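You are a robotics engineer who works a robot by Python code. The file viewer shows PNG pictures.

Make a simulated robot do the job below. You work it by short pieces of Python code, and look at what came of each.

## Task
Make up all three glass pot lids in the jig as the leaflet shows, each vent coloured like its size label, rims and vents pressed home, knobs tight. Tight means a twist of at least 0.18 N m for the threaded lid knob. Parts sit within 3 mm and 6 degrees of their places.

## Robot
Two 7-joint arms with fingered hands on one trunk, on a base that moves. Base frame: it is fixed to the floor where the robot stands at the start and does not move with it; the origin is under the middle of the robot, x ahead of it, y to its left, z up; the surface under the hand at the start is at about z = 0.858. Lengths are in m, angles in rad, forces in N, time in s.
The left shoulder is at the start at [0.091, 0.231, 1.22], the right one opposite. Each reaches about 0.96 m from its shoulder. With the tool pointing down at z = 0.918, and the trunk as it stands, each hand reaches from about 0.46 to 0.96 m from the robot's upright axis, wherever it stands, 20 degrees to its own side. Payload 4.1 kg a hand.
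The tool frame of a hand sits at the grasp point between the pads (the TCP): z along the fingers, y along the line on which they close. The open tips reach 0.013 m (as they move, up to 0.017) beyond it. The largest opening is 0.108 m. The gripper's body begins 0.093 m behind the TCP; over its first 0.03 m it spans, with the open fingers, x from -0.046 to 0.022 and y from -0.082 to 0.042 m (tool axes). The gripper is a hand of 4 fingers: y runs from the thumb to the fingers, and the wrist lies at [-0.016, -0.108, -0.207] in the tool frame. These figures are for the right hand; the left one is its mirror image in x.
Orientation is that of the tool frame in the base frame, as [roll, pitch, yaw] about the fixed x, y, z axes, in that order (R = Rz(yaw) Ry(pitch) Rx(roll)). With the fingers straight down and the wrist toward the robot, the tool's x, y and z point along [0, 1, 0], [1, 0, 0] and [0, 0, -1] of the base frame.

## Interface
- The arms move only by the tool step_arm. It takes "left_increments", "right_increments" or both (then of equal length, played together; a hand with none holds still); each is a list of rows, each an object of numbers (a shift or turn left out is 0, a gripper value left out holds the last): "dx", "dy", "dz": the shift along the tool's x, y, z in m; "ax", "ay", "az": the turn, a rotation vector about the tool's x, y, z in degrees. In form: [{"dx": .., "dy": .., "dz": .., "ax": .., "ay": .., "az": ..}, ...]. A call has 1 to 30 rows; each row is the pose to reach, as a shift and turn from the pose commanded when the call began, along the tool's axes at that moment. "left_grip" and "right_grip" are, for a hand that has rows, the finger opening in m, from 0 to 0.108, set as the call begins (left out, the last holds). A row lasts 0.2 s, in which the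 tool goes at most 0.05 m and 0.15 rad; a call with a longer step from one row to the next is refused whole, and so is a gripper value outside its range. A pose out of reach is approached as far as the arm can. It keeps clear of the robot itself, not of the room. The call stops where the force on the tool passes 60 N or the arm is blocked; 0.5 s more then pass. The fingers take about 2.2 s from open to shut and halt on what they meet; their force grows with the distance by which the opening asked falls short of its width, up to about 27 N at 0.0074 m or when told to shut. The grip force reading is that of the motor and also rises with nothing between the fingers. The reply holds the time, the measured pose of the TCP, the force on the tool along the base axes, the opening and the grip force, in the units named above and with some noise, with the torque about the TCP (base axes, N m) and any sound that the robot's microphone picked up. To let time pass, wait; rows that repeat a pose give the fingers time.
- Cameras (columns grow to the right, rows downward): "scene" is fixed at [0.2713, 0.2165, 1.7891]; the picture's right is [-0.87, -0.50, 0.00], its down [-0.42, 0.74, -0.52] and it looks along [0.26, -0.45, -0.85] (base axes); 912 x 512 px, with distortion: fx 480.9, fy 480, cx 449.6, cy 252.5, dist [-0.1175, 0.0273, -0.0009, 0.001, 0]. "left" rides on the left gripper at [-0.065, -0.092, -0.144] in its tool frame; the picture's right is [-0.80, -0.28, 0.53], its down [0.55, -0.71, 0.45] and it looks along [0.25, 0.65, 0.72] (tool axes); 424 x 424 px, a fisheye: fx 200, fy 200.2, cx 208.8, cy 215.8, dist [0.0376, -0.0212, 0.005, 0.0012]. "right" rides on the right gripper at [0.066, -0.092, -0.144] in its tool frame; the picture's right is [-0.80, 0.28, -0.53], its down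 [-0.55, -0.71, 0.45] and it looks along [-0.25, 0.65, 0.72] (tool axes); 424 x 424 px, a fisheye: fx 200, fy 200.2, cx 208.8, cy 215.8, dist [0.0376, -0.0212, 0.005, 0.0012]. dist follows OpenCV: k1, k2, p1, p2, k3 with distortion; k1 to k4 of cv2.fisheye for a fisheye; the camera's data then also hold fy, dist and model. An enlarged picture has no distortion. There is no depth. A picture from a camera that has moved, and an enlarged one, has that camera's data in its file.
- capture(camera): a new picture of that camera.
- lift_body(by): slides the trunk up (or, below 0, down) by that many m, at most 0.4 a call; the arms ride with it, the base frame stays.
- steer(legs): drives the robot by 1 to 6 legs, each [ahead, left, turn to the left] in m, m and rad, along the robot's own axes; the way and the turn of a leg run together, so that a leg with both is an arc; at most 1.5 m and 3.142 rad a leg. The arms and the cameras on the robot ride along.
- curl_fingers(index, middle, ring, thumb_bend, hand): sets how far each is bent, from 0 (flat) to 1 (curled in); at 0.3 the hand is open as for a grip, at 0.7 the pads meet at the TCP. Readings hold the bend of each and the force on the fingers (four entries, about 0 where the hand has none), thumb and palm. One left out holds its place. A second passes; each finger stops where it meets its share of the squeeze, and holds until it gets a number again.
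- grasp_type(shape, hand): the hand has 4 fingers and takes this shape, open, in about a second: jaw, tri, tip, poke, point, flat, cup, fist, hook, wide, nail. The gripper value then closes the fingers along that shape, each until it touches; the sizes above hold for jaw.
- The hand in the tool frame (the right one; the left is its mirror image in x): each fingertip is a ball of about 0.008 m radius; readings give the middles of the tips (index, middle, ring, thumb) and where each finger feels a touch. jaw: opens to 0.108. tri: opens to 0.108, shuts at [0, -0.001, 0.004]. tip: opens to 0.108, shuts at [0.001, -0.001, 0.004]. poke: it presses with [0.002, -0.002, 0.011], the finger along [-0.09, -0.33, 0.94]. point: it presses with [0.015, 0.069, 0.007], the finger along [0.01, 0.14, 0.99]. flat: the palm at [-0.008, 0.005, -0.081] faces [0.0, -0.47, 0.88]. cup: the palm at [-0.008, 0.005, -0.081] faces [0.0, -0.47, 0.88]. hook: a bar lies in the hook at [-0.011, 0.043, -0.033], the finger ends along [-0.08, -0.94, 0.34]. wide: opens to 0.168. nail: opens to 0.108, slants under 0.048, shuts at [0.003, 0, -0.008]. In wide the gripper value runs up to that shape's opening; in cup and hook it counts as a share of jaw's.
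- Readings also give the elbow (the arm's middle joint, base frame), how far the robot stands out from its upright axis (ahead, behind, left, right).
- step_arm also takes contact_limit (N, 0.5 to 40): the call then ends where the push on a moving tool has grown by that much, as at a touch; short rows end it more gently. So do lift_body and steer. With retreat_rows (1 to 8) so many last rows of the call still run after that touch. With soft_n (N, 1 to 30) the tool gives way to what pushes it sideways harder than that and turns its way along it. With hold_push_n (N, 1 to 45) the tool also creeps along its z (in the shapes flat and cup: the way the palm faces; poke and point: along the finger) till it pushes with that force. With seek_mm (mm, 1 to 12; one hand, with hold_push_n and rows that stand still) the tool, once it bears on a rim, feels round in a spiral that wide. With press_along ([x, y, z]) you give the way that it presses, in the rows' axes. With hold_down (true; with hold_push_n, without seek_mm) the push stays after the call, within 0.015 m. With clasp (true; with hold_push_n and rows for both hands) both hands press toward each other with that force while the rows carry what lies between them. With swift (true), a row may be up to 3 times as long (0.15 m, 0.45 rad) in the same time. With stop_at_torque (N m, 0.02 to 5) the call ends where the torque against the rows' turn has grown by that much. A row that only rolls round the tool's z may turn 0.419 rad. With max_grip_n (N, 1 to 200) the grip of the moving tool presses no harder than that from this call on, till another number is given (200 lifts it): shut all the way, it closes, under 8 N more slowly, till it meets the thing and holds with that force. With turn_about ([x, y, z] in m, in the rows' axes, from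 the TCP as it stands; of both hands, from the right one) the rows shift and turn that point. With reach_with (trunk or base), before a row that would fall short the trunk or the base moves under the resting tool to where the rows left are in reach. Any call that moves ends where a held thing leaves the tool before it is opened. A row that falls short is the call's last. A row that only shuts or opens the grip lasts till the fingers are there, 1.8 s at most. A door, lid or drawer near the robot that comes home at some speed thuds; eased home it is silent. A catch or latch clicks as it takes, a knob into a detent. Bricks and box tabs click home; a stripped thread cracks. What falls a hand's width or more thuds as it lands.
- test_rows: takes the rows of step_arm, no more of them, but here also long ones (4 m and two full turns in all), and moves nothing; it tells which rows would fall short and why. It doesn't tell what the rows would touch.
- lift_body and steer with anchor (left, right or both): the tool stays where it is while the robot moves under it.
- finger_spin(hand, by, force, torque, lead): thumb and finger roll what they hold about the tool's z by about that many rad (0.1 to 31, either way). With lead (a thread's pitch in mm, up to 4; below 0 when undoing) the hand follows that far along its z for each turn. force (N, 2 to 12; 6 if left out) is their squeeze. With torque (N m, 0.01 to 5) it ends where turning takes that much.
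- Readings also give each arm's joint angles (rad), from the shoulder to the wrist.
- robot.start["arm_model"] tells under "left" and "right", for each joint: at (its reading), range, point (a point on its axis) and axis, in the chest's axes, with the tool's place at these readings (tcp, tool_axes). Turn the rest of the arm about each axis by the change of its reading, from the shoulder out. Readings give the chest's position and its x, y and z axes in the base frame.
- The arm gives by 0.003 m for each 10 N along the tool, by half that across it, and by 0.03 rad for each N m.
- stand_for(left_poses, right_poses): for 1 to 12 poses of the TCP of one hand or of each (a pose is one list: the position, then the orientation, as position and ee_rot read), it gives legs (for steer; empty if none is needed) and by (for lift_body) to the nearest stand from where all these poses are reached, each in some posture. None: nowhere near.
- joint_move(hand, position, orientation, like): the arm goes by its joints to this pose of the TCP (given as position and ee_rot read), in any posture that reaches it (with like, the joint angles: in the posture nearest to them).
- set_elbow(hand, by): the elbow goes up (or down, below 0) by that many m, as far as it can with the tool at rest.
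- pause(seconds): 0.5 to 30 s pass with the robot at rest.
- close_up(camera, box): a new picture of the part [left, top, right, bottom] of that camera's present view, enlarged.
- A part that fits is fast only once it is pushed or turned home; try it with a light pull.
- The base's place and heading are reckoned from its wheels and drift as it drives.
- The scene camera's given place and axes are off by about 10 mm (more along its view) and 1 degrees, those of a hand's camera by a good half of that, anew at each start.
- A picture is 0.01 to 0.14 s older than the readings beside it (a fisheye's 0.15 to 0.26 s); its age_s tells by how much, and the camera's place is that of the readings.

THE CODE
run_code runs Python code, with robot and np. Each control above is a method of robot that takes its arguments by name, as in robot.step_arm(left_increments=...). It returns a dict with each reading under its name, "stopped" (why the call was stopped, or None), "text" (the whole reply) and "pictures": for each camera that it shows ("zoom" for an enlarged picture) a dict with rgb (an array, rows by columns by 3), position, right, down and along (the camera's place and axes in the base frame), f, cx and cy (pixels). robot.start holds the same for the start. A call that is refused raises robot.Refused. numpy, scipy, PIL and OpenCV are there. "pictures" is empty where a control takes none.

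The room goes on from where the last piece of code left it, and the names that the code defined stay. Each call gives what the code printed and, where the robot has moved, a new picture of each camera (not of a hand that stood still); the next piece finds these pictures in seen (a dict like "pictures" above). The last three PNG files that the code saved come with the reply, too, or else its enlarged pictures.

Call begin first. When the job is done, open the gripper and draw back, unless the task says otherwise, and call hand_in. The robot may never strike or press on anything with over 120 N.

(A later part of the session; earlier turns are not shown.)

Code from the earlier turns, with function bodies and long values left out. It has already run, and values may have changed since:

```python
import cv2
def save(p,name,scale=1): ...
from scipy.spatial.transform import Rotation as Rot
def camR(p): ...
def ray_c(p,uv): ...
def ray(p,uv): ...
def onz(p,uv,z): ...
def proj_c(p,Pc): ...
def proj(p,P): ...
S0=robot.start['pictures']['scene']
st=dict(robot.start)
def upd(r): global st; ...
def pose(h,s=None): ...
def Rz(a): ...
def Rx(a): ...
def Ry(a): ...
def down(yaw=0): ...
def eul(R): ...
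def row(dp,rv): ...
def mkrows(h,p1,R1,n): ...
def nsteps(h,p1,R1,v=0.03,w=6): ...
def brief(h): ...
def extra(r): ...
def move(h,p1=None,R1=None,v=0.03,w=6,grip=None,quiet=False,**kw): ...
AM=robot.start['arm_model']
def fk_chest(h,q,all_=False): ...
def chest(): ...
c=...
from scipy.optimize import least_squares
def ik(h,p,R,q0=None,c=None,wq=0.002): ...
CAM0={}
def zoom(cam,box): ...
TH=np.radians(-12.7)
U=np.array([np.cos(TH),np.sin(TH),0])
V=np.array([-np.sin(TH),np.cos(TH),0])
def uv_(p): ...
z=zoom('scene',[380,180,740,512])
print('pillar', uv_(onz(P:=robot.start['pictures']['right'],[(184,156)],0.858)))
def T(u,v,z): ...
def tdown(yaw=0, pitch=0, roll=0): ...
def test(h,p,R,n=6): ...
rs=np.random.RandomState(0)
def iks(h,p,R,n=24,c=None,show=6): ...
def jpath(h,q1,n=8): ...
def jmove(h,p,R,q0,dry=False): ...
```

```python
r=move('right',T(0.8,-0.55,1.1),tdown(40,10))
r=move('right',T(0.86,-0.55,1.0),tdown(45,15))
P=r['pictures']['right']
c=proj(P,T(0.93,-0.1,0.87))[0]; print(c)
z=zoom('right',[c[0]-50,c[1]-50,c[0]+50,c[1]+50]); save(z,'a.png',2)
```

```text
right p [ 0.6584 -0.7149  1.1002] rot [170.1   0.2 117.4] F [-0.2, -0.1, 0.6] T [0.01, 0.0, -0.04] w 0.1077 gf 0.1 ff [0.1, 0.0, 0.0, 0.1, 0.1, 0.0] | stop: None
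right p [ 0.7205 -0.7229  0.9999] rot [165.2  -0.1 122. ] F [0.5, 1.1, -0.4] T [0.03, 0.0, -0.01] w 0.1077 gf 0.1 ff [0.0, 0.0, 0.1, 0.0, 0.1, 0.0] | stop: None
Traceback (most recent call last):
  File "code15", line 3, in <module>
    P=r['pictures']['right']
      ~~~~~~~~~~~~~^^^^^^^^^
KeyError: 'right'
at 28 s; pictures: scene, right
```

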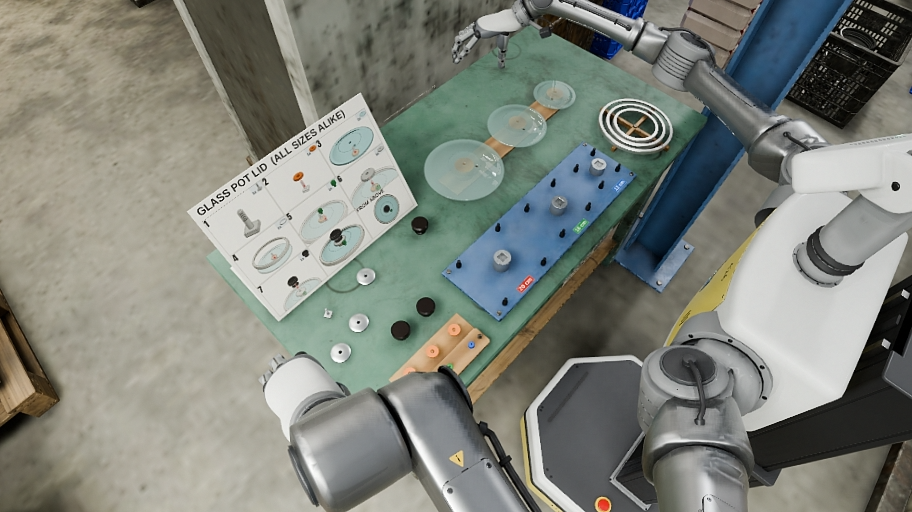

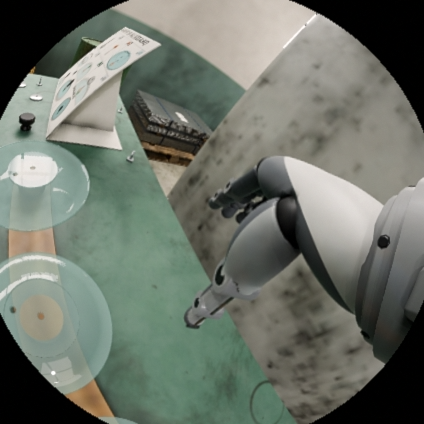

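```python
P=seen['right']
print(uv_(onz(P,[(121,112),(130,160)],0.86)))
z=zoom('right',[70,80,170,180]); save(z,'a.png',2)
```

```text
[[ 0.9655  0.0355  0.86  ]
 [ 0.9344 -0.2288  0.86  ]]
at 28 s; pictures: a.png
```

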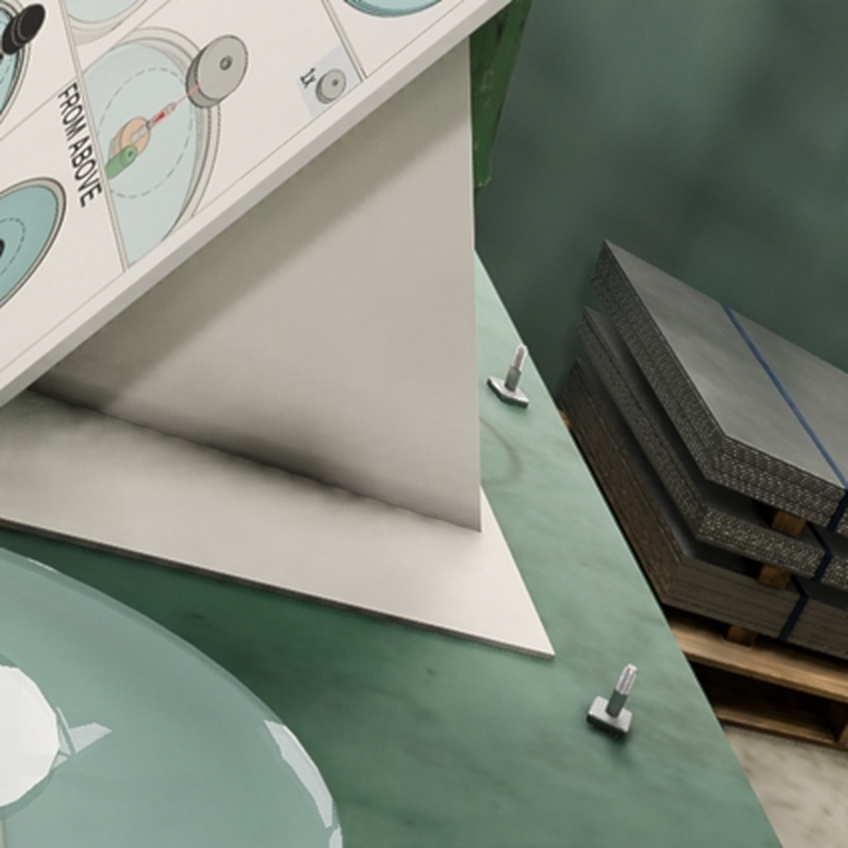

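```python
def cap(cam):
    p=robot.capture(camera=cam)['pictures'][cam]; p['cam']=cam; return p
r=move('right',T(0.68,-0.5,1.08),tdown(20,0))
r=upd(robot.lift_body(by=0.15)); extra(r); print(st['chest position'])
test('right',T(0.52,-0.405,0.99),tdown(0))
r=move('right',T(0.52,-0.405,1.0),tdown(0))
P=cap('right')
def zat(cam,P,X,half=35):
    c=proj(P,X)[0]
    W,H=(912,512) if cam=='scene' else (424,424)
    hx=half*(912/512 if cam=='scene' else 1); hy=half
    x0=np.clip(c[0]-hx,0,W-2*hx); y0=np.clip(c[1]-hy,0,H-2*hy)
    return zoom(cam,[x0,y0,x0+2*hx,y0+2*hy])
a=zat('right',P,T(0.492,-0.405,0.9)); b=zat('right',P,T(0.41,-0.405,0.87)); c=zat('right',P,T(0.495,-0.198,0.9)); d=zat('right',P,T(0.55,-0.35,0.88))
save(np.vstack([np.hstack([a['rgb'],b['rgb']]),np.hstack([c['rgb'],d['rgb']])]),'a.png',1.2)
print({k:v for k,v in a.items() if k!='rgb'})
```

```text
right p [ 0.5484 -0.6387  1.0796] rot [179.7  -0.1  97.6] F [-0.5, -0.6, 0.3] T [-0.03, 0.0, -0.02] w 0.1077 gf 0.1 ff [0.0, 0.0, 0.0, 0.0, 0.0, 0.0] | stop: None
[-0.0534, -0.2449, 1.3432]
[ 0.52  -0.405  0.99 ] every row is in reach | q [ 0.76  0.92 -1.26  2.32  0.32 -1.5   1.54] 0.0 elb [ 0.31 -0.75  1.19]
right p [ 0.4201 -0.513   0.9986] rot [180.    0.3  77.2] F [0.3, -0.2, -1.1] T [-0.01, -0.02, 0.02] w 0.1077 gf 0.0 ff [0.1, 0.0, 0.0, 0.1, 0.0, 0.0] | stop: None
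{'position': array([ 0.3453, -0.4272,  1.1412]), 'right': array([ 0.0985, -0.8378,  0.537 ]), 'down': array([-0.8109, -0.3804, -0.4448]), 'along': array([ 0.577 , -0.3916, -0.7168]), 'f': 929.1, 'cx': 482.2, 'cy': -216.6, 'age_s': 0.235, 'cam': 'right'}
at 35 s; pictures: scene, right, left, a.png
```

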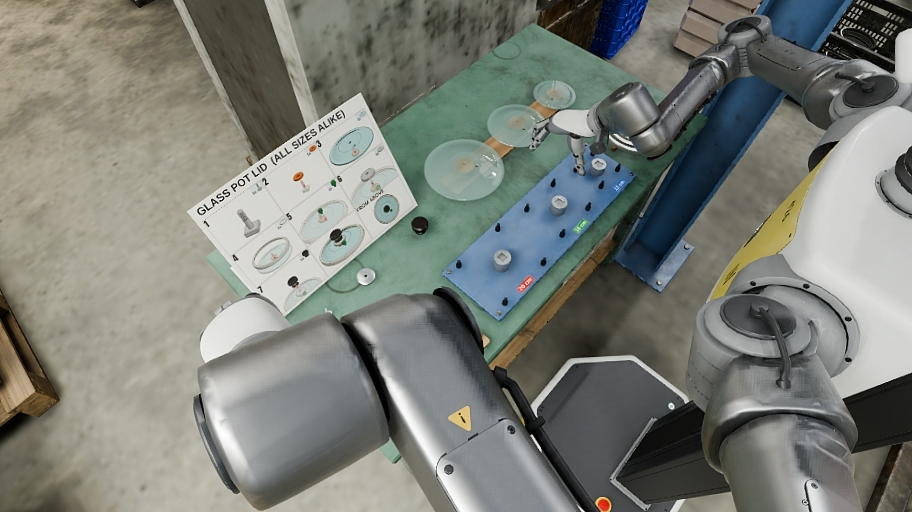

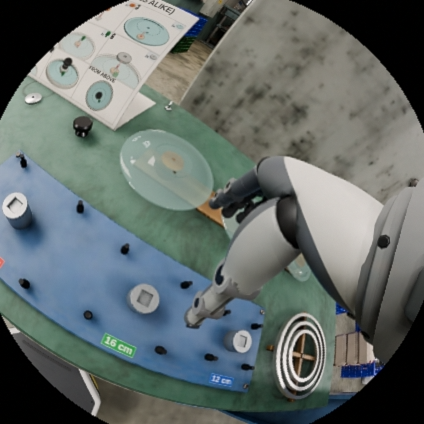

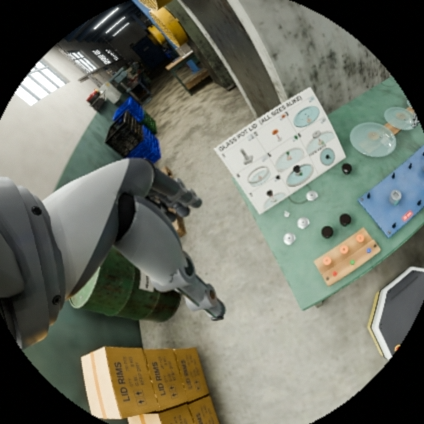

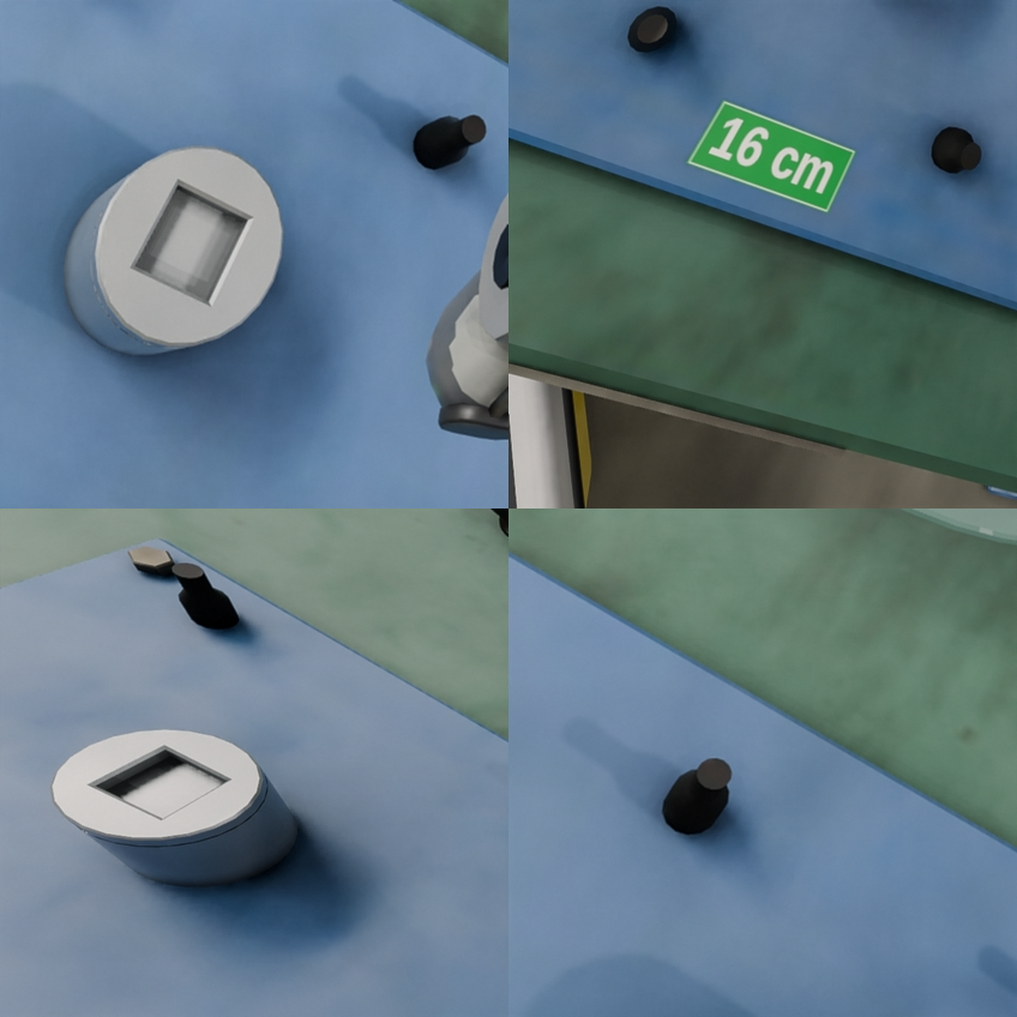

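```python
DEL={c:np.zeros(6) for c in ['left','right','scene']}
def corr(P,d=None):
    d=DEL[P['cam']] if d is None else d
    Q=dict(P); R=camR(P)
    u_,_,vt=np.linalg.svd(R); R=u_@vt
    Q['position']=P['position']+R@d[3:]
    R=R@Rot.from_rotvec(d[:3]).as_matrix()
    Q['right'],Q['down'],Q['along']=R[:,0],R[:,1],R[:,2]
    return Q
def ortho(P,C,half=0.03,res=0.0001,raw=False,ex=None,ey=None):
    Q=P if raw else corr(P)
    ex=-V if ex is None else ex; ey=-U if ey is None else ey
    n=int(round(2*half/res))+1; g=(np.arange(n)-(n-1)/2)*res
    X=np.asarray(C)[None,None,:]+g[None,:,None]*ex+g[:,None,None]*ey
    m=proj(Q,X.reshape(-1,3)).reshape(n,n,2).astype(np.float32)
    return cv2.remap(P['rgb'],m[...,0],m[...,1],cv2.INTER_CUBIC)
def visible(P,X,lim=52):
    d=np.asarray(X)-P['position']; d/=np.linalg.norm(d)
    return np.degrees(np.arccos(d@P['along']))<lim
lab=[onz(S0,uv,0.868) for uv in [(525,284),(581,225.5),(620,185.5)]]
print(uv_(np.array(lab)))
FE={'L20':lab[0],'L16':lab[1],'L12':lab[2],'P20':T(0.495,-0.198,0.9),'P16':T(0.492,-0.405,0.9),'P12':T(0.491,-0.573,0.9)}
for k in FE: FE[k]=FE[k]+T(-0.0,-0.012,0)
CAL={'left':[],'right':[]}
def collect(h):
    robot.pause(seconds=0.5)
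    P=cap(h); d={}
    for k,X in FE.items():
        if visible(P,X,54):
            dist=np.linalg.norm(X-P['position'])
            d[k]=zat(h,P,X,half=max(25,200*0.045/dist))
    CAL[h].append(d); print('  got',list(d))
collect('right')
poses=[(T(0.45,-0.45,1.0),tdown(30,0)),(T(0.47,-0.36,1.0),tdown(70,0)),(T(0.47,-0.30,1.05),tdown(90,10)),(T(0.47,-0.25,1.0),tdown(45,0,-20)),(T(0.47,-0.3,1.0),tdown(20,-10,0)),(T(0.5,-0.5,1.05),tdown(10,-10,15)),(T(0.5,-0.62,1.02),tdown(-20,-10,0)),(T(0.47,-0.55,1.1),tdown(60,15,0))]
for p,R in poses: test('right',p,R)
```

```text
[[ 0.4249 -0.1965  0.868 ]
 [ 0.4228 -0.4085  0.868 ]
 [ 0.4191 -0.5782  0.868 ]]
  got ['L16', 'L12', 'P20', 'P16', 'P12']
[ 0.45 -0.45  1.  ] every row is in reach | q [ 0.76  1.29 -1.41  2.48  0.31 -0.95  1.19] 0.0 elb [ 0.24 -0.83  1.28]
[ 0.47 -0.36  1.  ] every row is in reach | q [ 1.1   1.12 -1.57  2.32  0.84 -0.62  0.45] 0.0001 elb [ 0.33 -0.77  1.31]
[ 0.47 -0.3   1.05] every row is in reach | q [ 0.83  0.94 -0.98  2.26  1.41 -0.89 -0.26] 0.0001 elb [ 0.33 -0.75  1.22]
[ 0.47 -0.25  1.  ] every row is in reach | q [ 1.1   0.61 -1.64  2.31  0.25 -1.5   1.15] 0.0 elb [ 0.41 -0.62  1.22]
[ 0.47 -0.3   1.  ] every row is in reach | q [ 0.98  0.76 -1.38  2.33  0.6  -1.48  1.42] 0.0 elb [ 0.38 -0.68  1.21]
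[ 0.5  -0.5   1.05] every row is in reach | q [ 0.84  1.42 -1.19  2.37  0.91 -0.88  1.26] 0.0 elb [ 0.23 -0.84  1.34]
[ 0.5  -0.62  1.02] every row is in reach | q [ 0.76  1.48 -1.22  2.33  0.71 -1.18  1.62] 0.0 elb [ 0.2  -0.85  1.34]
[ 0.47 -0.55  1.1 ] every row is in reach | q [ 0.05  0.99  0.11  2.33  1.55 -1.22 -0.36] 0.0001 elb [ 0.11 -0.81  1.14]
at 36 s; pictures: scene, 072_zoom.png, 073_zoom.png, 074_zoom.png
```

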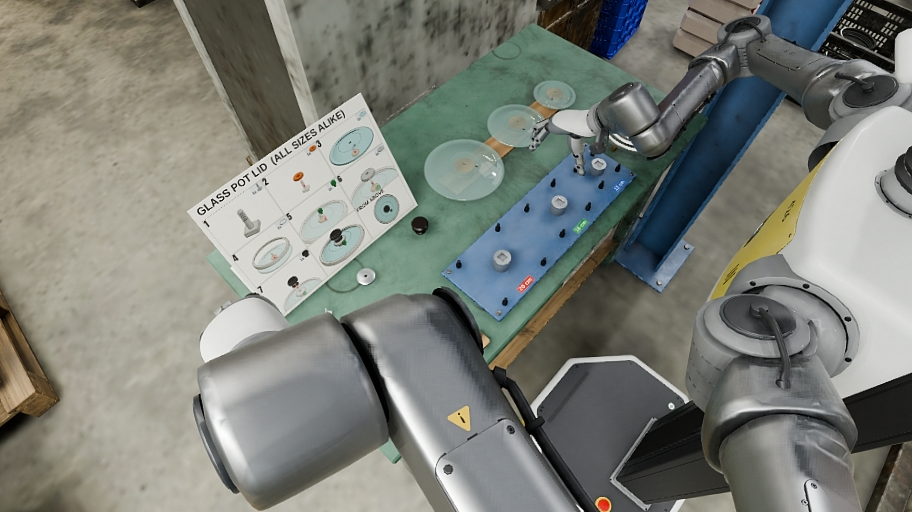

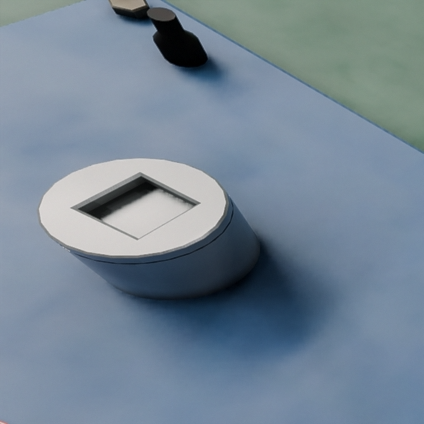

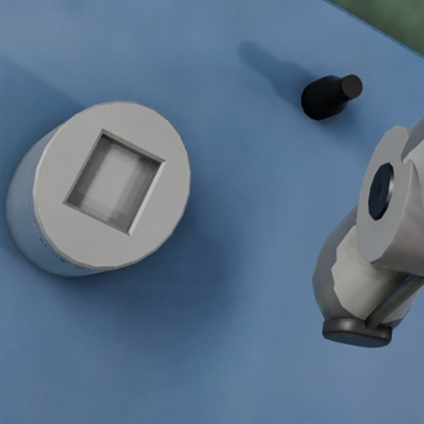

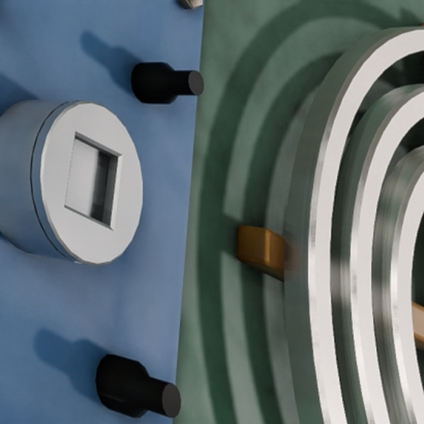

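```python
d=CAL['right'][0]
print(uv_(onz(d['P20'],(133,206),0.9)),uv_(onz(d['P16'],(112,184),0.9)),uv_(onz(d['P12'],(92,182),0.9)))
for k in FE: FE[k]=FE[k]+T(0,0.012,0)
def grid(ims,cols,name=None,scale=1,labels=None):
    h=max(i.shape[0] for i in ims); w=max(i.shape[1] for i in ims)
    rows=int(np.ceil(len(ims)/cols)); G=np.zeros((rows*h,cols*w,3),np.uint8)
    for n,i in enumerate(ims):
        i=np.ascontiguousarray(i.copy())
        if labels: cv2.putText(i,str(labels[n]),(3,14),cv2.FONT_HERSHEY_SIMPLEX,0.45,(255,255,0),1)
        G[n//cols*h:n//cols*h+i.shape[0],n%cols*w:n%cols*w+i.shape[1]]=i
    if name: save(G,name,scale)
    return G
for p,R in poses:
    r=move('right',p,R,quiet=True)
    print(uv_(pose('right')[0]),st['robot x, y, heading'],uv_(np.array(st['right_elbow'])).round(2))
    collect('right')
ims=[];lb=[]
for i,d in enumerate(CAL['right']):
    for k in FE:
        ims.append(ortho(d[k],FE[k],0.04,0.0005) if k in d else np.zeros((161,161,3),np.uint8)); lb.append(f'{i}{k}')
grid(ims,6,'a.png',labels=lb)
```

```text
[ 0.4819 -0.1876  0.9   ] [ 0.4809 -0.3901  0.9   ] [ 0.48   -0.5492  0.9   ]
[ 0.4488 -0.4486  1.0016] [-0.0593, -0.2431, -0.234] [ 0.24 -0.83  1.28]
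  got ['L20', 'L16', 'L12', 'P20', 'P16', 'P12']
[ 0.4696 -0.3582  0.9994] [-0.0593, -0.2431, -0.234] [ 0.34 -0.78  1.32]
  got ['L20', 'L16', 'P20', 'P16']
[ 0.4715 -0.2992  1.0512] [-0.0592, -0.2431, -0.234] [ 0.38 -0.72  1.41]
  got ['L20', 'L16', 'P20', 'P16']
[ 0.4679 -0.2521  1.001 ] [-0.0593, -0.243, -0.234] [ 0.41 -0.63  1.2 ]
  got ['L20', 'L16', 'P20', 'P16']
[ 0.4707 -0.2997  0.9996] [-0.0593, -0.2431, -0.234] [ 0.38 -0.68  1.18]
  got ['L20', 'L16', 'L12', 'P20', 'P16', 'P12']
[ 0.4984 -0.5026  1.0506] [-0.0593, -0.2431, -0.234] [ 0.22 -0.85  1.31]
  got ['L20', 'L16', 'L12', 'P20', 'P16', 'P12']
[ 0.5022 -0.6172  1.0195] [-0.0592, -0.2431, -0.234] [ 0.2  -0.85  1.31]
  got ['L12', 'P16', 'P12']
[ 0.4698 -0.5491  1.1005] [-0.0593, -0.2431, -0.234] [ 0.14 -0.86  1.42]
  got ['L20', 'L16', 'L12', 'P20', 'P16', 'P12']
at 57 s; pictures: scene, right, a.png
```

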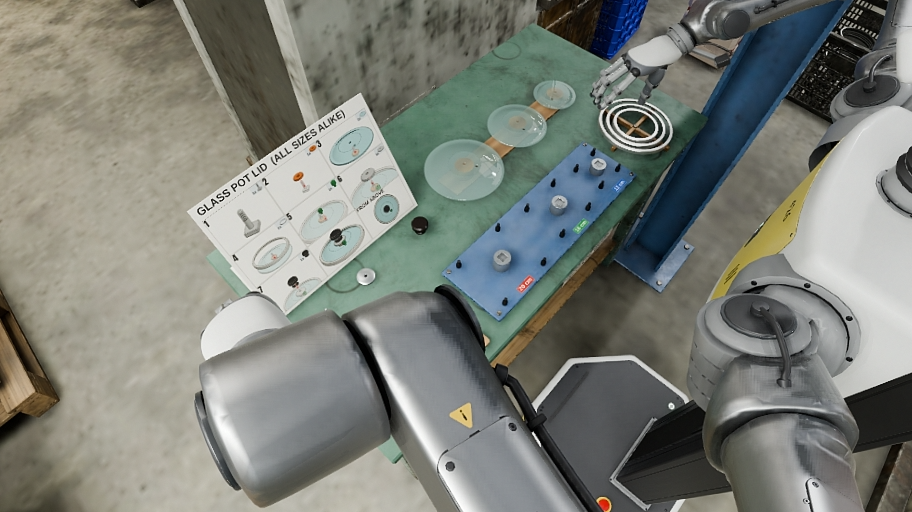

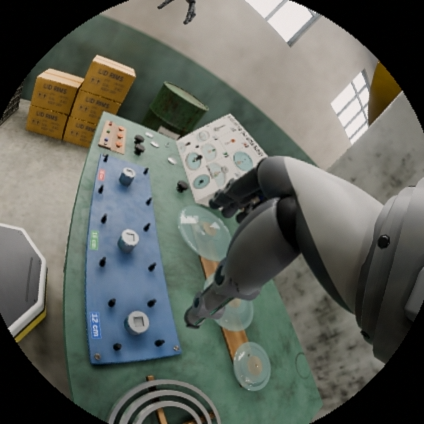

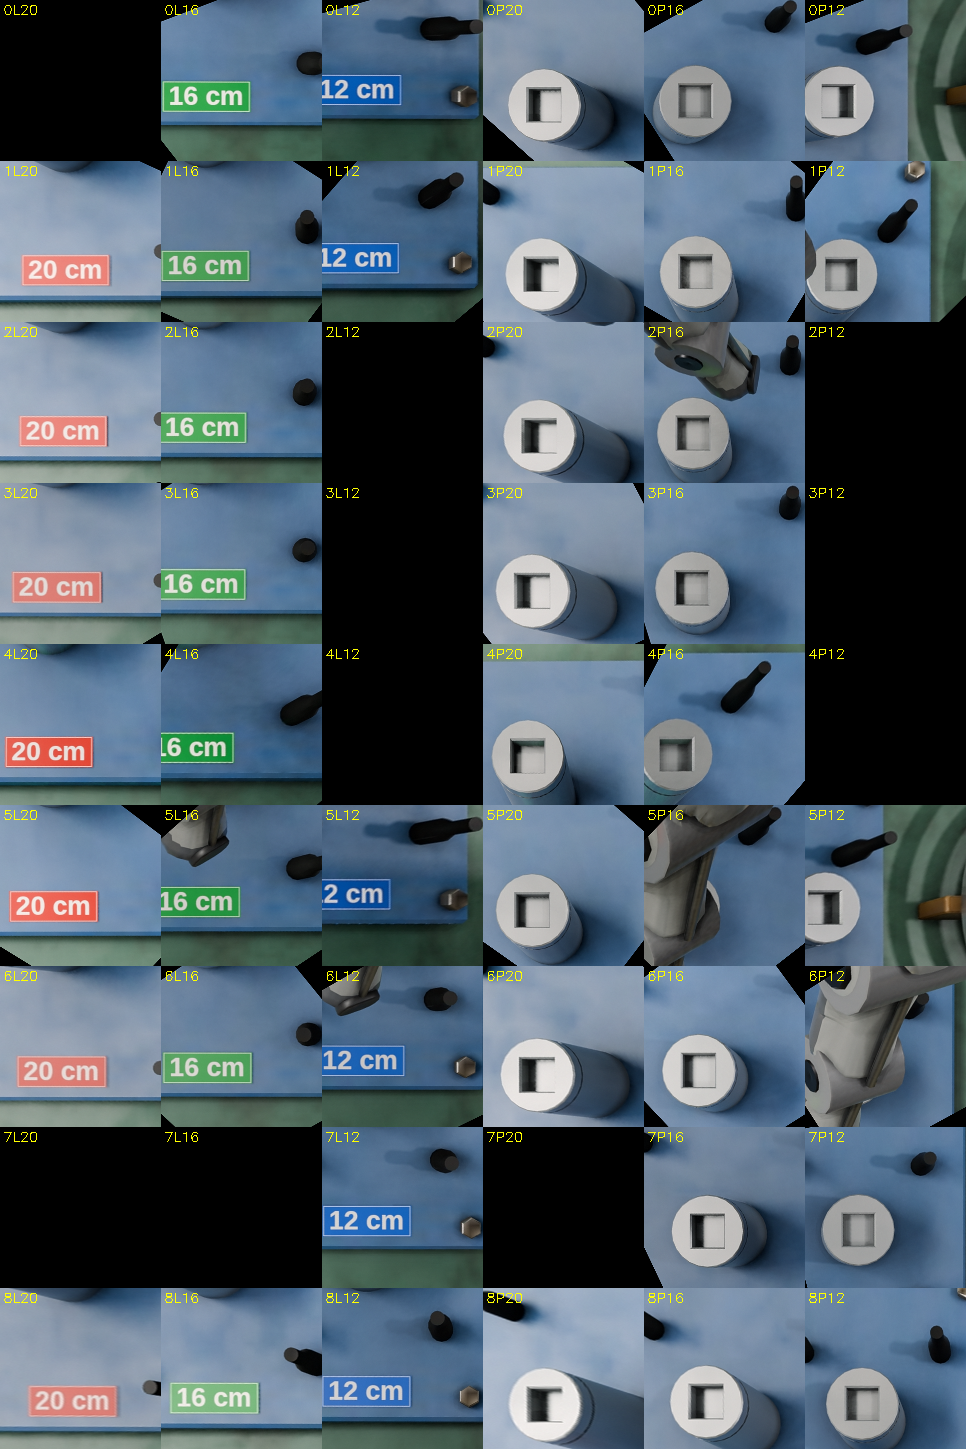

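```python
def tiny(): save(np.zeros((8,8,3),np.uint8),'t.png')
def o2w(C,xy,n,res,ex=None,ey=None):
    ex=-V if ex is None else ex; ey=-U if ey is None else ey
    return np.asarray(C)+(xy[0]-(n-1)/2)*res*ex+(xy[1]-(n-1)/2)*res*ey
def peak(M):
    y,x=np.unravel_index(np.argmax(M),M.shape)
    if 0<x<M.shape[1]-1 and 0<y<M.shape[0]-1:
        dx=0.5*(M[y,x-1]-M[y,x+1])/(M[y,x-1]-2*M[y,x]+M[y,x+1]); dy=0.5*(M[y-1,x]-M[y+1,x])/(M[y-1,x]-2*M[y,x]+M[y+1,x])
    else: dx=dy=0
    return x+dx,y+dy,M[y,x]
FE.update(L20=FE['L20']+T(-0.013,0.010,0),L16=FE['L16']+T(-0.010,0.018,0),L12=FE['L12']+T(-0.007,0.022,0),P20=T(0.481,-0.186,0.9),P16=T(0.480,-0.389,0.9),P12=T(0.480,-0.550,0.9))
REF={'L20':5,'L16':0,'L12':7,'P20':4,'P16':0,'P12':7}
def gray(im): return im.min(2).astype(np.float32)
def mktemplates():
    global TPL
    TPL={}
    for k,i in REF.items():
        if k[0]=='L':
            TPL[k]=gray(ortho(CAL['right'][i][k],FE[k],0.02,0.0002))[60:141,:]
def fitcircle(im,c,r0,dr,pol=-1,nang=120,fixr=False,ang=None):
    # im: float image; pol=-1 means brighter inside
    im=cv2.GaussianBlur(im.astype(np.float32),(0,0),1.0)
    c=np.array(c,float); r=r0
    for it,d in enumerate([dr,dr*0.6,max(3,dr*0.3)]):
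        a=np.linspace(0,2*np.pi,nang,endpoint=False) if ang is None else np.radians(np.linspace(ang[0],ang[1],nang))
        rr=np.arange(r-d,r+d,0.25)
        pr=cv2.remap(im,(c[0]+np.cos(a)[:,None]*rr).astype(np.float32),(c[1]+np.sin(a)[:,None]*rr).astype(np.float32),cv2.INTER_LINEAR)
        g=np.gradient(pr,axis=1); g=np.abs(g) if pol==0 else g*pol
        g=cv2.GaussianBlur(g,(5,1),1.0)
        j=g.argmax(1); pts=c+np.c_[np.cos(a),np.sin(a)]*rr[j][:,None]
        s=least_squares(lambda x:np.hypot(*(pts-x[:2]).T)-(r0 if fixr else x[2]),[c[0],c[1],r],loss='cauchy',f_scale=0.7)
        c=s.x[:2]; r=r0 if fixr else s.x[2]
    return c,r,np.mean(np.abs(s.fun)<1.0)
def locate(P,k):
    res=0.0002; im=ortho(P,FE[k],0.034,res); n=im.shape[0]
    if k[0]=='L':
        t=TPL[k]; x,y,s=peak(cv2.matchTemplate(gray(im),t,cv2.TM_CCOEFF_NORMED))
        return o2w(FE[k],(x+(t.shape[1]-1)/2,y+(t.shape[0]-1)/2),n,res),s,0
    g=im[...,0].astype(np.float32); t=np.zeros((221,221),np.float32); cv2.circle(t,(110,110),90,1,-1); t[66:155,66:155]=0.6
    x,y,s=peak(cv2.matchTemplate(g,t,cv2.TM_CCOEFF_NORMED))
    c,r,q=fitcircle(g,(x+110,y+110),89,7)
    return o2w(FE[k],c,n,res),min(q+0.1,s+0.2),r*res
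def observe(h,thr=0.75):
    O=[]
    for i,d in enumerate(CAL[h]):
        for k,P in d.items():
            X,s,r=locate(P,k)
            if s>thr: O.append((h,i,k,P,proj(corr(P),X)[0],s,r))
    return O
def ba(O,cams):
    keys=sorted(set(o[2] for o in O))
    def f(x):
        D={c:x[6*i:6*i+6] for i,c in enumerate(cams)}; Xs=x[6*len(cams):].reshape(-1,3); out=[]
        for h,i,k,P,uv,s,r in O:
            Q=corr(P,D.get(h,DEL[h])); X=Xs[keys.index(k)]
            dd=ray(Q,uv)[0]; e=X-Q['position']; out.append((e-dd*(e@dd))*1000)
        return np.concatenate(out)
    x0=np.r_[np.concatenate([DEL[c] for c in cams]) if cams else [],np.concatenate([FE[k] for k in keys])]
    s=least_squares(f,x0,loss='soft_l1',f_scale=0.3,x_scale=0.001)
    for i,c in enumerate(cams): DEL[c]=s.x[6*i:6*i+6]; print(c,np.degrees(DEL[c][:3]),DEL[c][3:]*1000)
    for k,X in zip(keys,s.x[6*len(cams):].reshape(-1,3)): FE[k]=X; print(k,uv_(X))
    e=np.linalg.norm(s.fun.reshape(-1,3),axis=1); print('rms',np.sqrt(np.mean(e**2)),'med',np.median(e),len(e))
    return e
for it in range(3):
    mktemplates(); O=observe('right'); e=ba(O,['right'])
print([(o[1],o[2],round(float(o[5]),2),round(o[6]*1000,2),round(float(x),2)) for o,x in zip(O,e)])
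tiny()
```

```text
right [-0.2736  0.6252  0.848 ] [-1.4496  2.3044 -3.2943]
L12 [ 0.4074 -0.5555  0.8611]
L16 [ 0.4086 -0.3901  0.8604]
L20 [ 0.4118 -0.185   0.8604]
P12 [ 0.477  -0.5614  0.8867]
P16 [ 0.4802 -0.3917  0.8911]
P20 [ 0.484  -0.1829  0.8956]
rms 0.896446163242554 med 0.6109937649045137 41
right [-0.2763  0.6192  0.8615] [-1.3519  2.3326 -3.3229]
L12 [ 0.4066 -0.5557  0.8612]
L16 [ 0.4083 -0.3895  0.8605]
L20 [ 0.4118 -0.1845  0.8605]
P12 [ 0.4769 -0.5615  0.8872]
P16 [ 0.4802 -0.3917  0.8912]
P20 [ 0.484  -0.1829  0.8957]
rms 0.9129449747296045 med 0.6778712972182407 41
right [-0.2766  0.6186  0.8613] [-1.3502  2.3312 -3.3162]
L12 [ 0.4059 -0.556   0.8612]
L16 [ 0.4081 -0.3888  0.8605]
L20 [ 0.4118 -0.184   0.8605]
P12 [ 0.4769 -0.5615  0.8872]
P16 [ 0.4802 -0.3917  0.8912]
P20 [ 0.484  -0.1829  0.8957]
rms 0.9127910759715164 med 0.6847601771384131 41
[(0, 'L16', 1.0, 0, 0.69), (0, 'L12', 0.98, 0, 0.22), (0, 'P20', 0.91, np.float64(18.09), 1.71), (0, 'P16', 1.0, np.float64(18.65), 0.82), (0, 'P12', 0.9, np.float64(18.3), 0.17), (1, 'L20', 0.99, 0, 0.98), (1, 'L16', 0.99, 0, 0.57), (1, 'L12', 0.99, 0, 0.38), (1, 'P20', 0.85, np.float64(18.21), 0.59), (1, 'P16', 0.96, np.float64(18.72), 0.4), (1, 'P12', 0.94, np.float64(18.7), 0.8), (2, 'L20', 0.99, 0, 0.68), (2, 'L16', 0.99, 0, 0.44), (2, 'P20', 0.86, np.float64(18.23), 0.61), (2, 'P16', 0.99, np.float64(18.61), 0.97), (3, 'L20', 0.98, 0, 1.16), (3, 'L16', 0.99, 0, 0.57), (3, 'P20', 0.87, np.float64(18.37), 1.27), (3, 'P16', 0.88, np.float64(18.73), 0.23), (4, 'L20', 0.99, 0, 1.68), (4, 'L16', 0.99, 0, 1.98), (4, 'P20', 0.91, np.float64(18.32), 2.05), (4, 'P16', 0.96, np.float64(18.77), 1.72), (5, 'L20', 1.0, 0, 0.49), (5, 'L16', 0.99, 0, 0.53), (5, 'L12', 0.98, 0, 0.36), (5, 'P20', 0.92, np.float64(18.33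), 0.11), (5, 'P12', 0.97, np.float64(18.37), 0.64), (6, 'L20', 0.99, 0, 0.6), (6, 'L16', 0.99, 0, 0.92), (6, 'L12', 0.99, 0, 1.01), (6, 'P20', 0.84, np.float64(18.29), 0.77), (6, 'P16', 0.92, np.float64(18.37), 0.8), (7, 'L12', 1.0, 0, 0.79), (7, 'P16', 0.96, np.float64(18.27), 0.85), (8, 'L20', 0.97, 0, 0.24), (8, 'L16', 0.98, 0, 0.29), (8, 'L12', 0.99, 0, 1.03), (8, 'P20', 0.76, np.float64(18.38), 0.61), (8, 'P16', 0.92, np.float64(18.37), 0.21), (8, 'P12', 0.97, np.float64(18.73), 0.86)]
at 57 s; pictures: t.png
```

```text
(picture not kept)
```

```python
for i in (0,4):
    for k,P in CAL['right'][i].items(): print(i,k,P['position'],P['along'],P['right'],P['f'],P['age_s'])
for o in O:
    h,i,k,P,uv,s,r=o; Q=corr(P); X=onz(Q,uv,FE[k][2]); print(i,k,(uv_(X-FE[k])*1000)[:2].round(2),end=' ; ')
    if k in('P12',): print()
tiny()
```

```text
0 L16 [ 0.3454 -0.4269  1.1414] [ 0.5768 -0.3913 -0.7171] [ 0.0996 -0.8376  0.5371] 684.8 0.21
0 L12 [ 0.3454 -0.4269  1.1414] [ 0.5768 -0.3913 -0.7171] [ 0.0996 -0.8376  0.5371] 748.9 0.21
0 P20 [ 0.3454 -0.4269  1.1414] [ 0.5768 -0.3913 -0.7171] [ 0.0996 -0.8376  0.5371] 530.2 0.21
0 P16 [ 0.3454 -0.4269  1.1414] [ 0.5768 -0.3913 -0.7171] [ 0.0996 -0.8376  0.5371] 939.6 0.21
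0 P12 [ 0.3454 -0.4269  1.1414] [ 0.5768 -0.3913 -0.7171] [ 0.0996 -0.8376  0.5371] 971.2 0.21
4 L20 [ 0.2647 -0.3039  1.1137] [ 0.8074 -0.0492 -0.5879] [ 0.5422 -0.3308  0.7724] 898.9 0.228
4 L16 [ 0.2647 -0.3039  1.1137] [ 0.8074 -0.0492 -0.5879] [ 0.5422 -0.3308  0.7724] 542.7 0.228
4 P20 [ 0.2647 -0.3039  1.1137] [ 0.8074 -0.0492 -0.5879] [ 0.5422 -0.3308  0.7724] 1192.7 0.228
4 P16 [ 0.2647 -0.3039  1.1137] [ 0.8074 -0.0492 -0.5879] [ 0.5422 -0.3308  0.7724] 805.2 0.228
0 L16 [ 0.24 -0.66] ; 0 L12 [-0.14 -0.22] ; 0 P20 [ 0.06 -1.99] ; 0 P16 [-0.25 -0.79] ; 0 P12 [-0.12 -0.14] ; 
1 L20 [ 0.46 -1.05] ; 1 L16 [ 0.51 -0.25] ; 1 L12 [0.28 0.26] ; 1 P20 [ 0.27 -0.6 ] ; 1 P16 [ 0.25 -0.32] ; 1 P12 [0.03 0.86] ; 
2 L20 [-0.12 -0.89] ; 2 L16 [-0.42 -0.17] ; 2 P20 [-0.29 -0.84] ; 2 P16 [-0.95 -0.45] ; 3 L20 [0.94 0.84] ; 3 L16 [0.48 0.32] ; 3 P20 [1.14 1.08] ; 3 P16 [ 0.22 -0.07] ; 4 L20 [-0.87  1.44] ; 4 L16 [-0.75  2.23] ; 4 P20 [-1.05  1.77] ; 4 P16 [-1.    2.04] ; 5 L20 [ 0.03 -0.51] ; 5 L16 [ 0.28 -0.49] ; 5 L12 [ 0.34 -0.19] ; 5 P20 [ 0.03 -0.11] ; 5 P12 [ 0.67 -0.34] ; 
6 L20 [-0.38  0.61] ; 6 L16 [-0.64  0.7 ] ; 6 L12 [-0.99  0.24] ; 6 P20 [-0.26  0.94] ; 6 P16 [-0.37  0.72] ; 7 L12 [0.76 0.26] ; 7 P16 [0.8  0.35] ; 8 L20 [0.2  0.27] ; 8 L16 [-0.29 -0.05] ; 8 L12 [-0.87 -0.6 ] ; 8 P20 [0.4  0.99] ; 8 P16 [0.16 0.22] ; 8 P12 [-0.87 -0.35] ;
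at 57 s; pictures: t.png
```

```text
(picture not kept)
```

```python
def ba2(O,h,focal=False,shift=False,rot=False,sig_t=1.0,sig_r=0.15):
    keys=sorted(set(o[2] for o in O)); views=sorted(set(o[1] for o in O)); nv=len(views)
    dc=[ray_c(o[3],o[4])[0] for o in O]
    def f(x):
        D=x[:6]; kf=x[6]; Xs=x[7:7+3*len(keys)].reshape(-1,3); S=x[7+3*len(keys):].reshape(nv,6); out=[]
        for (hh,i,k,P,uv,s,r),d in zip(O,dc):
            Q=corr(P,D); X=Xs[keys.index(k)]; j=views.index(i)
            th=np.arccos(d[2])*(1+kf); n=d[:2]/np.linalg.norm(d[:2]); d=np.r_[n*np.sin(th),np.cos(th)]
            dd=camR(Q)@d; dd=dd+np.cross(S[j,3:],dd); e=X-Q['position']-S[j,:3]; out.append((e-dd*(e@dd))*1000)
        out.append([kf*(1 if focal else 1e5)]); out.append(S[:,:3].ravel()*1000*(0.15/sig_t if shift else 100)); out.append(np.degrees(S[:,3:].ravel())*(0.15/sig_r if rot else 1000))
        return np.concatenate(out)
    x0=np.r_[DEL[h],0,np.concatenate([FE[k] for k in keys]),np.zeros(6*nv)]
    s=least_squares(f,x0,x_scale=0.001,max_nfev=20)
    e=np.linalg.norm(s.fun[:3*len(O)].reshape(-1,3),axis=1)
    print('focal',focal,'shift',shift,'rot',rot,'rms %.2f'%np.sqrt(np.mean(e**2)),np.degrees(s.x[:3]),s.x[3:6]*1000,'kf',s.x[6])
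    print(uv_(s.x[7:7+3*len(keys)].reshape(-1,3)))
    S=s.x[7+3*len(keys):].reshape(nv,6)
    if shift: print(np.c_[uv_(S[:,:3])*1000,np.degrees(uv_(S[:,3:]))].round(2))
    return s
s=ba2(O,'right',True); s=ba2(O,'right',False,True); s=ba2(O,'right',True,True,True)
tiny()
```

```text
focal True shift False rot False rms 0.85 [-0.3662  0.4874  0.845 ] [-1.1696  2.0835 -5.1427] kf -0.0068314245688328125
[[ 0.4058 -0.5559  0.8603]
 [ 0.4079 -0.3887  0.8595]
 [ 0.412  -0.1831  0.8584]
 [ 0.477  -0.5614  0.8862]
 [ 0.4801 -0.3915  0.8901]
 [ 0.4845 -0.1819  0.8937]]
focal False shift True rot False rms 0.12 [-0.4151  0.2784  1.0713] [ 1.0284  2.3298 -2.527 ] kf -5.715745094072069e-10
[[ 0.4056 -0.5566  0.8596]
 [ 0.4083 -0.3889  0.8598]
 [ 0.4123 -0.1835  0.8598]
 [ 0.4771 -0.5619  0.8857]
 [ 0.4805 -0.3921  0.8906]
 [ 0.4851 -0.1824  0.895 ]]
[[ 0.18  1.37  0.63  0.   -0.    0.  ]
 [-0.92  0.24  0.48 -0.    0.   -0.  ]
 [-0.16  0.02  1.31 -0.   -0.    0.  ]
 [-0.48 -0.24 -0.24 -0.    0.    0.  ]
 [ 0.32 -1.2   0.46 -0.   -0.    0.  ]
 [-0.06  1.06  0.17  0.    0.   -0.  ]
 [ 1.05 -0.66 -1.22 -0.   -0.    0.  ]
 [-0.67 -0.66 -1.02 -0.    0.    0.  ]
 [ 0.74  0.07 -0.57  0.    0.   -0.  ]]
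focal True shift True rot True rms 0.08 [-0.4235  0.3417  0.9559] [ 0.3963  2.1977 -2.4283] kf 0.00030218855146800814
[[ 0.4057 -0.5568  0.8592]
 [ 0.4082 -0.389   0.8596]
 [ 0.4122 -0.1838  0.8595]
 [ 0.4772 -0.562   0.8854]
 [ 0.4805 -0.3921  0.8905]
 [ 0.4848 -0.1826  0.8947]]
[[ 0.18  0.64  0.61  0.12  0.01  0.05]
 [-0.92  0.52  0.63 -0.04  0.01 -0.06]
 [-0.16 -0.09  1.04  0.01 -0.04  0.05]
 [-0.15  0.09 -0.23 -0.07  0.07  0.04]
 [ 0.22 -0.84  0.03 -0.08 -0.03 -0.03]
 [ 0.13  0.65 -0.14  0.06  0.02 -0.07]
 [ 0.44 -0.41 -0.93 -0.05 -0.12 -0.01]
 [-0.25 -0.4  -0.6  -0.06  0.02  0.03]
 [ 0.52 -0.15 -0.41  0.02 -0.   -0.  ]]
at 57 s; pictures: t.png
```

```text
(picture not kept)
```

```python
DEL['right']=s.x[:6].copy()
for k,X in zip(sorted(FE),s.x[7:25].reshape(-1,3)): FE[k]=X.copy()
mktemplates()
r=move('right',T(0.6,-0.72,1.2),tdown(10))
lposes=[(T(0.5,-0.12,1.02),tdown(-20,0)),(T(0.47,-0.16,1.0),tdown(-55,0)),(T(0.47,-0.24,1.03),tdown(-85,10)),(T(0.5,-0.3,1.0),tdown(-60,0,20)),(T(0.5,-0.33,1.02),tdown(-30,-10,0)),(T(0.5,-0.42,1.02),tdown(-60,0,0)),(T(0.5,-0.2,1.06),tdown(-10,-10,-15)),(T(0.5,-0.05,1.05),tdown(-60,15,0))]
r=move('left',T(0.5,0.0,1.15),tdown(-15))
for p,R in lposes:
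    t=robot.test_rows(left_increments=mkrows('left',p,R,6))['text'].split('\n')[0]
    if 'every row' not in t: print('skip',t[:150]); continue
    r=move('left',p,R,quiet=True)
    print(uv_(pose('left')[0]),st['left_joint angles'],uv_(np.array(st['left_elbow'])).round(2))
    collect('left')
OL=observe('left'); print(len(OL))
s=ba2(OL,'left',True,True,True)
tiny()
```

```text
right p [ 0.4267 -0.8337  1.1998] rot [-179.3   -0.6   87. ] F [-0.2, 0.7, 0.0] T [0.0, -0.01, 0.02] w 0.1077 gf 0.1 ff [0.0, 0.0, 0.0, 0.0, 0.0, 0.0] | stop: None
left p [ 0.486  -0.1079  1.1518] rot [-179.7   -0.1   62.5] F [-0.5, -0.6, 0.4] T [0.01, 0.02, 0.0] w 0.1076 gf 0.1 ff [0.0, 0.0, 0.0, 0.1, 0.1, 0.0] | stop: None
skip left hand would fall short: row 4, 5, 6 (row 4: joint 1, 2 at its end (1 is at the shoulder); short by 0.032 m and 0.017 rad; another posture of the a
skip left hand would fall short: row 3, 4, 5, 6 (row 3: joint 1, 2 at its end (1 is at the shoulder); short by 0.006 m and 0.017 rad; another posture of th
skip left hand would fall short: row 3, 4, 5, 6 (row 3: joint 1, 2 at its end (1 is at the shoulder); short by 0.019 m and 0.087 rad; another posture of th
skip left hand would fall short: row 2, 3, 4, 5, 6 (row 2: joint 1, 2 at its end (1 is at the shoulder); short by 0.021 m and 0.052 rad; another posture of
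skip left hand would fall short: row 2, 3, 4, 5, 6 (row 2: joint 1, 2 at its end (1 is at the shoulder); short by 0.026 m and 0.017 rad; another posture of
skip left hand would fall short: row 2, 3, 4, 5, 6 (row 2: joint 1, 2 at its end (1 is at the shoulder); short by 0.04 m and 0.07 rad; another posture of t
skip left hand would fall short: row 3, 4, 5, 6 (row 3: joint 1, 2 at its end (1 is at the shoulder); short by 0.009 m and 0.017 rad; another posture of th
skip left hand would fall short: row 4, 5, 6 (row 4: joint 1 at its end (1 is at the shoulder); short by 0.016 m and 0.105 rad; another posture of the arm 
0
Traceback (most recent call last):
  File "code23", line 14, in <module>
    s=ba2(OL,'left',True,True,True)
  File "code22", line 12, in ba2
    x0=np.r_[DEL[h],0,np.concatenate([FE[k] for k in keys]),np.zeros(6*nv)]
                      ~~~~~~~~~~~~~~^^^^^^^^^^^^^^^^^^^^^^^
ValueError: need at least one array to concatenate
at 63 s; pictures: scene, right, left
```

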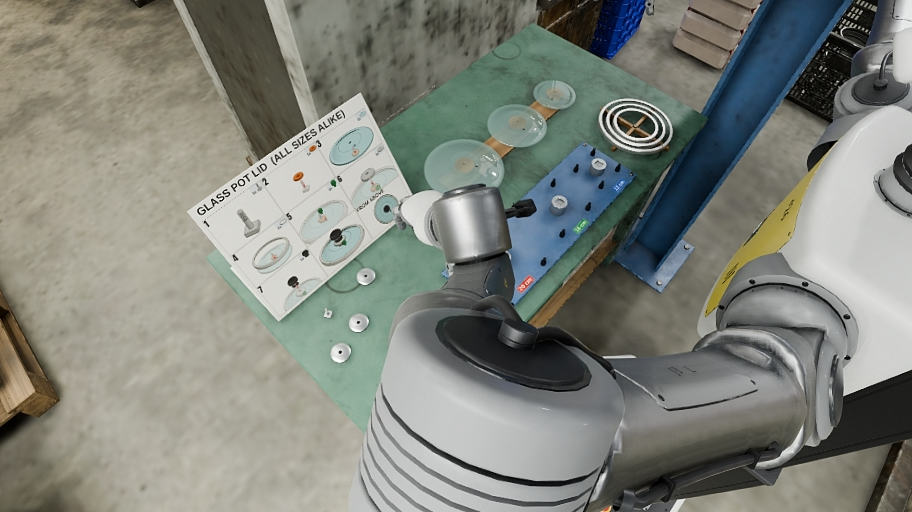

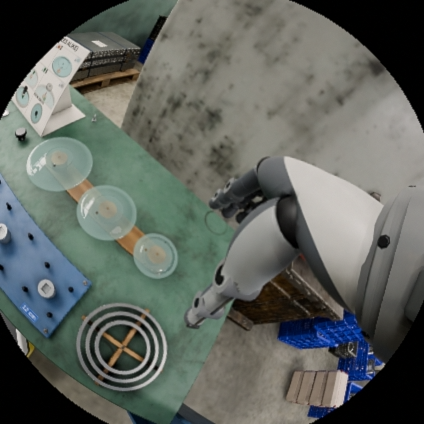

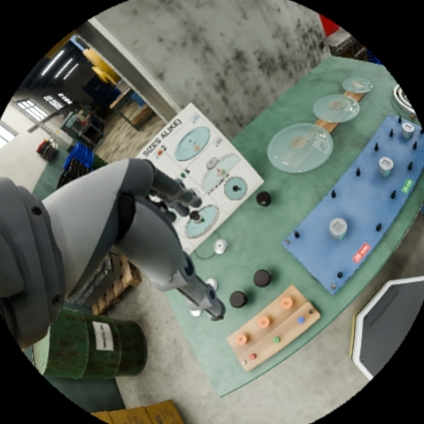

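```python
print(st['left_joint angles'],st['left_elbow'],st['right_joint angles'])
jmove('left',T(0.5,0.02,1.17),tdown(-15),[1.0,1.1,-1.3,2.3,0.8,-1.2,1.1],dry=True)
```

```text
[-0.742, 2.424, 0.36, 2.442, 0.527, -0.513, 1.801] [0.2722, 0.1953, 1.5734] [1.11, 1.714, -1.147, 2.025, 1.433, -0.824, 0.536]
q [ 0.47  0.69 -0.06  2.51  0.86 -2.01  0.63] 0.0053
  tcp [0.49 0.   1.15] elb [0.22 0.25 1.57] wr [0.39 0.05 1.36]
  tcp [0.53 0.08 1.21] elb [0.15 0.31 1.54] wr [0.38 0.1  1.4 ]
  tcp [0.53 0.15 1.24] elb [0.11 0.35 1.47] wr [0.36 0.14 1.41]
  tcp [0.52 0.19 1.24] elb [0.08 0.37 1.39] wr [0.35 0.16 1.4 ]
  tcp [0.51 0.2  1.22] elb [0.1  0.37 1.29] wr [0.36 0.17 1.39]
  tcp [0.51 0.16 1.19] elb [0.14 0.34 1.21] wr [0.37 0.15 1.38]
  tcp [0.51 0.1  1.17] elb [0.2  0.29 1.14] wr [0.39 0.12 1.37]
  tcp [0.5  0.02 1.17] elb [0.27 0.21 1.1 ] wr [0.41 0.07 1.38]
at 63 s; pictures: none, as the robot has not moved
```

```python
r=upd(robot.steer(legs=[[-0.08,0,0]])); extra(r); print(st['robot x, y, heading'])
jmove('left',T(0.52,0.05,1.17),tdown(-15),[1.0,1.1,-1.3,2.1,0.9,-1.2,1.0],dry=True)
jmove('left',T(0.52,0.05,1.17),tdown(-15),[1.0,1.1,-1.3,2.1,0.9,-1.2,1.0])
for p,R in lposes:
    t=robot.test_rows(left_increments=mkrows('left',p,R,6))['text'].split('\n')[0]
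    if 'every row' not in t: print('skip',t[:150]); continue
    r=move('left',p,R,quiet=True)
    print(uv_(pose('left')[0]),st['left_joint angles'],uv_(np.array(st['left_elbow'])).round(2))
    collect('left')
OL=observe('left'); print(len(OL))
s=ba2(OL,'left',True,True,True)
tiny()
```

```text
[-0.134, -0.2256, -0.236]
q [ 1.07  1.47 -1.1   2.24  1.07 -1.01  0.95] 0.0
  tcp [0.42 0.   1.15] elb [0.14 0.25 1.57] wr [0.32 0.05 1.36]
  tcp [0.45 0.09 1.2 ] elb [0.08 0.28 1.57] wr [0.32 0.1  1.39]
  tcp [0.46 0.15 1.23] elb [0.04 0.31 1.54] wr [0.31 0.15 1.41]
  tcp [0.46 0.19 1.23] elb [0.02 0.34 1.5 ] wr [0.31 0.18 1.41]
  tcp [0.47 0.19 1.21] elb [0.03 0.36 1.46] wr [0.33 0.2  1.4 ]
  tcp [0.49 0.17 1.19] elb [0.06 0.36 1.42] wr [0.35 0.18 1.38]
  tcp [0.51 0.11 1.18] elb [0.11 0.35 1.39] wr [0.39 0.15 1.37]
  tcp [0.52 0.05 1.17] elb [0.17 0.33 1.39] wr [0.42 0.09 1.38]
q [ 1.07  1.47 -1.1   2.24  1.07 -1.01  0.95] 0.0
left p [ 0.5179 -0.0655  1.1694] rot [180.   -0.1  62.5] F [-0.5, -0.3, 0.5] T [0.0, 0.0, 0.02] w 0.1076 gf 0.0 ff [0.0, 0.0, 0.1, 0.0, 0.0, 0.0] | stop: None
[1.025, 1.478, -1.035, 2.264, 1.07, -1.028, 0.948] [0.1725 0.3335 1.3812]
[ 0.5009 -0.117   1.0187] [0.899, 0.99, -1.237, 2.215, 0.539, -1.182, 1.204] [0.26 0.25 1.24]
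  got ['L20', 'P20', 'P16']
[ 0.4697 -0.1636  1.0018] [1.007, 1.005, -1.372, 2.183, 0.792, -0.81, 0.637] [0.28 0.24 1.27]
  got ['L20', 'L16', 'L12', 'P20', 'P16', 'P12']
[ 0.4708 -0.239   1.03  ] [1.255, 0.932, -1.51, 2.059, 1.408, -0.457, -0.113] [0.33 0.2  1.32]
  got ['L20', 'L16', 'L12', 'P20', 'P16', 'P12']
[ 0.4978 -0.2996  1.0003] [1.091, 0.588, -1.445, 2.019, 0.435, -1.133, 0.703] [0.35 0.11 1.21]
  got ['L16', 'L12', 'P20', 'P16', 'P12']
[ 0.5015 -0.331   1.02  ] [1.124, 0.44, -1.243, 1.871, 0.775, -1.41, 1.1] [0.36 0.05 1.21]
  got ['L20', 'L16', 'L12', 'P20', 'P16', 'P12']
[ 0.4996 -0.4207  1.0196] [1.162, 0.358, -1.293, 1.745, 0.826, -1.023, 0.639] [0.37 0.02 1.21]
  got ['L16', 'L12', 'P16', 'P12']
[ 0.4988 -0.1975  1.0599] [0.908, 0.787, -1.007, 2.154, 0.82, -1.374, 1.361] [0.3  0.19 1.2 ]
  got ['L20', 'L16', 'L12', 'P20', 'P16', 'P12']
[ 0.4991 -0.051   1.0517] [0.801, 1.307, -1.084, 2.159, 1.307, -0.457, -0.017] [0.18 0.32 1.3 ]
  got ['L20', 'L16', 'L12', 'P20', 'P16', 'P12']
37
focal True shift True rot True rms 0.08 [-0.0812  0.0219 -0.1418] [  5.7756   5.2006 -14.1426] kf 0.001489077423991394
[[ 0.4034 -0.5599  0.8588]
 [ 0.4063 -0.3893  0.859 ]
 [ 0.4101 -0.183   0.859 ]
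 [ 0.4756 -0.5643  0.8849]
 [ 0.4788 -0.3935  0.89  ]
 [ 0.4831 -0.1826  0.894 ]]
[[ 0.03  0.09  0.5  -0.01 -0.01 -0.01]
 [-0.24 -0.54 -0.2   0.07  0.09 -0.04]
 [ 0.03  0.75 -0.37 -0.08 -0.01 -0.04]
 [ 0.38 -0.43 -0.12 -0.   -0.06  0.08]
 [ 0.06 -0.01 -0.58 -0.03  0.07  0.01]
 [-0.24  0.15  0.64 -0.03 -0.05 -0.06]
 [-0.38 -0.1  -0.56  0.01  0.01  0.09]
 [ 0.35  0.09  0.69  0.04 -0.04 -0.02]]
at 91 s; pictures: scene, right, left, t.png
```

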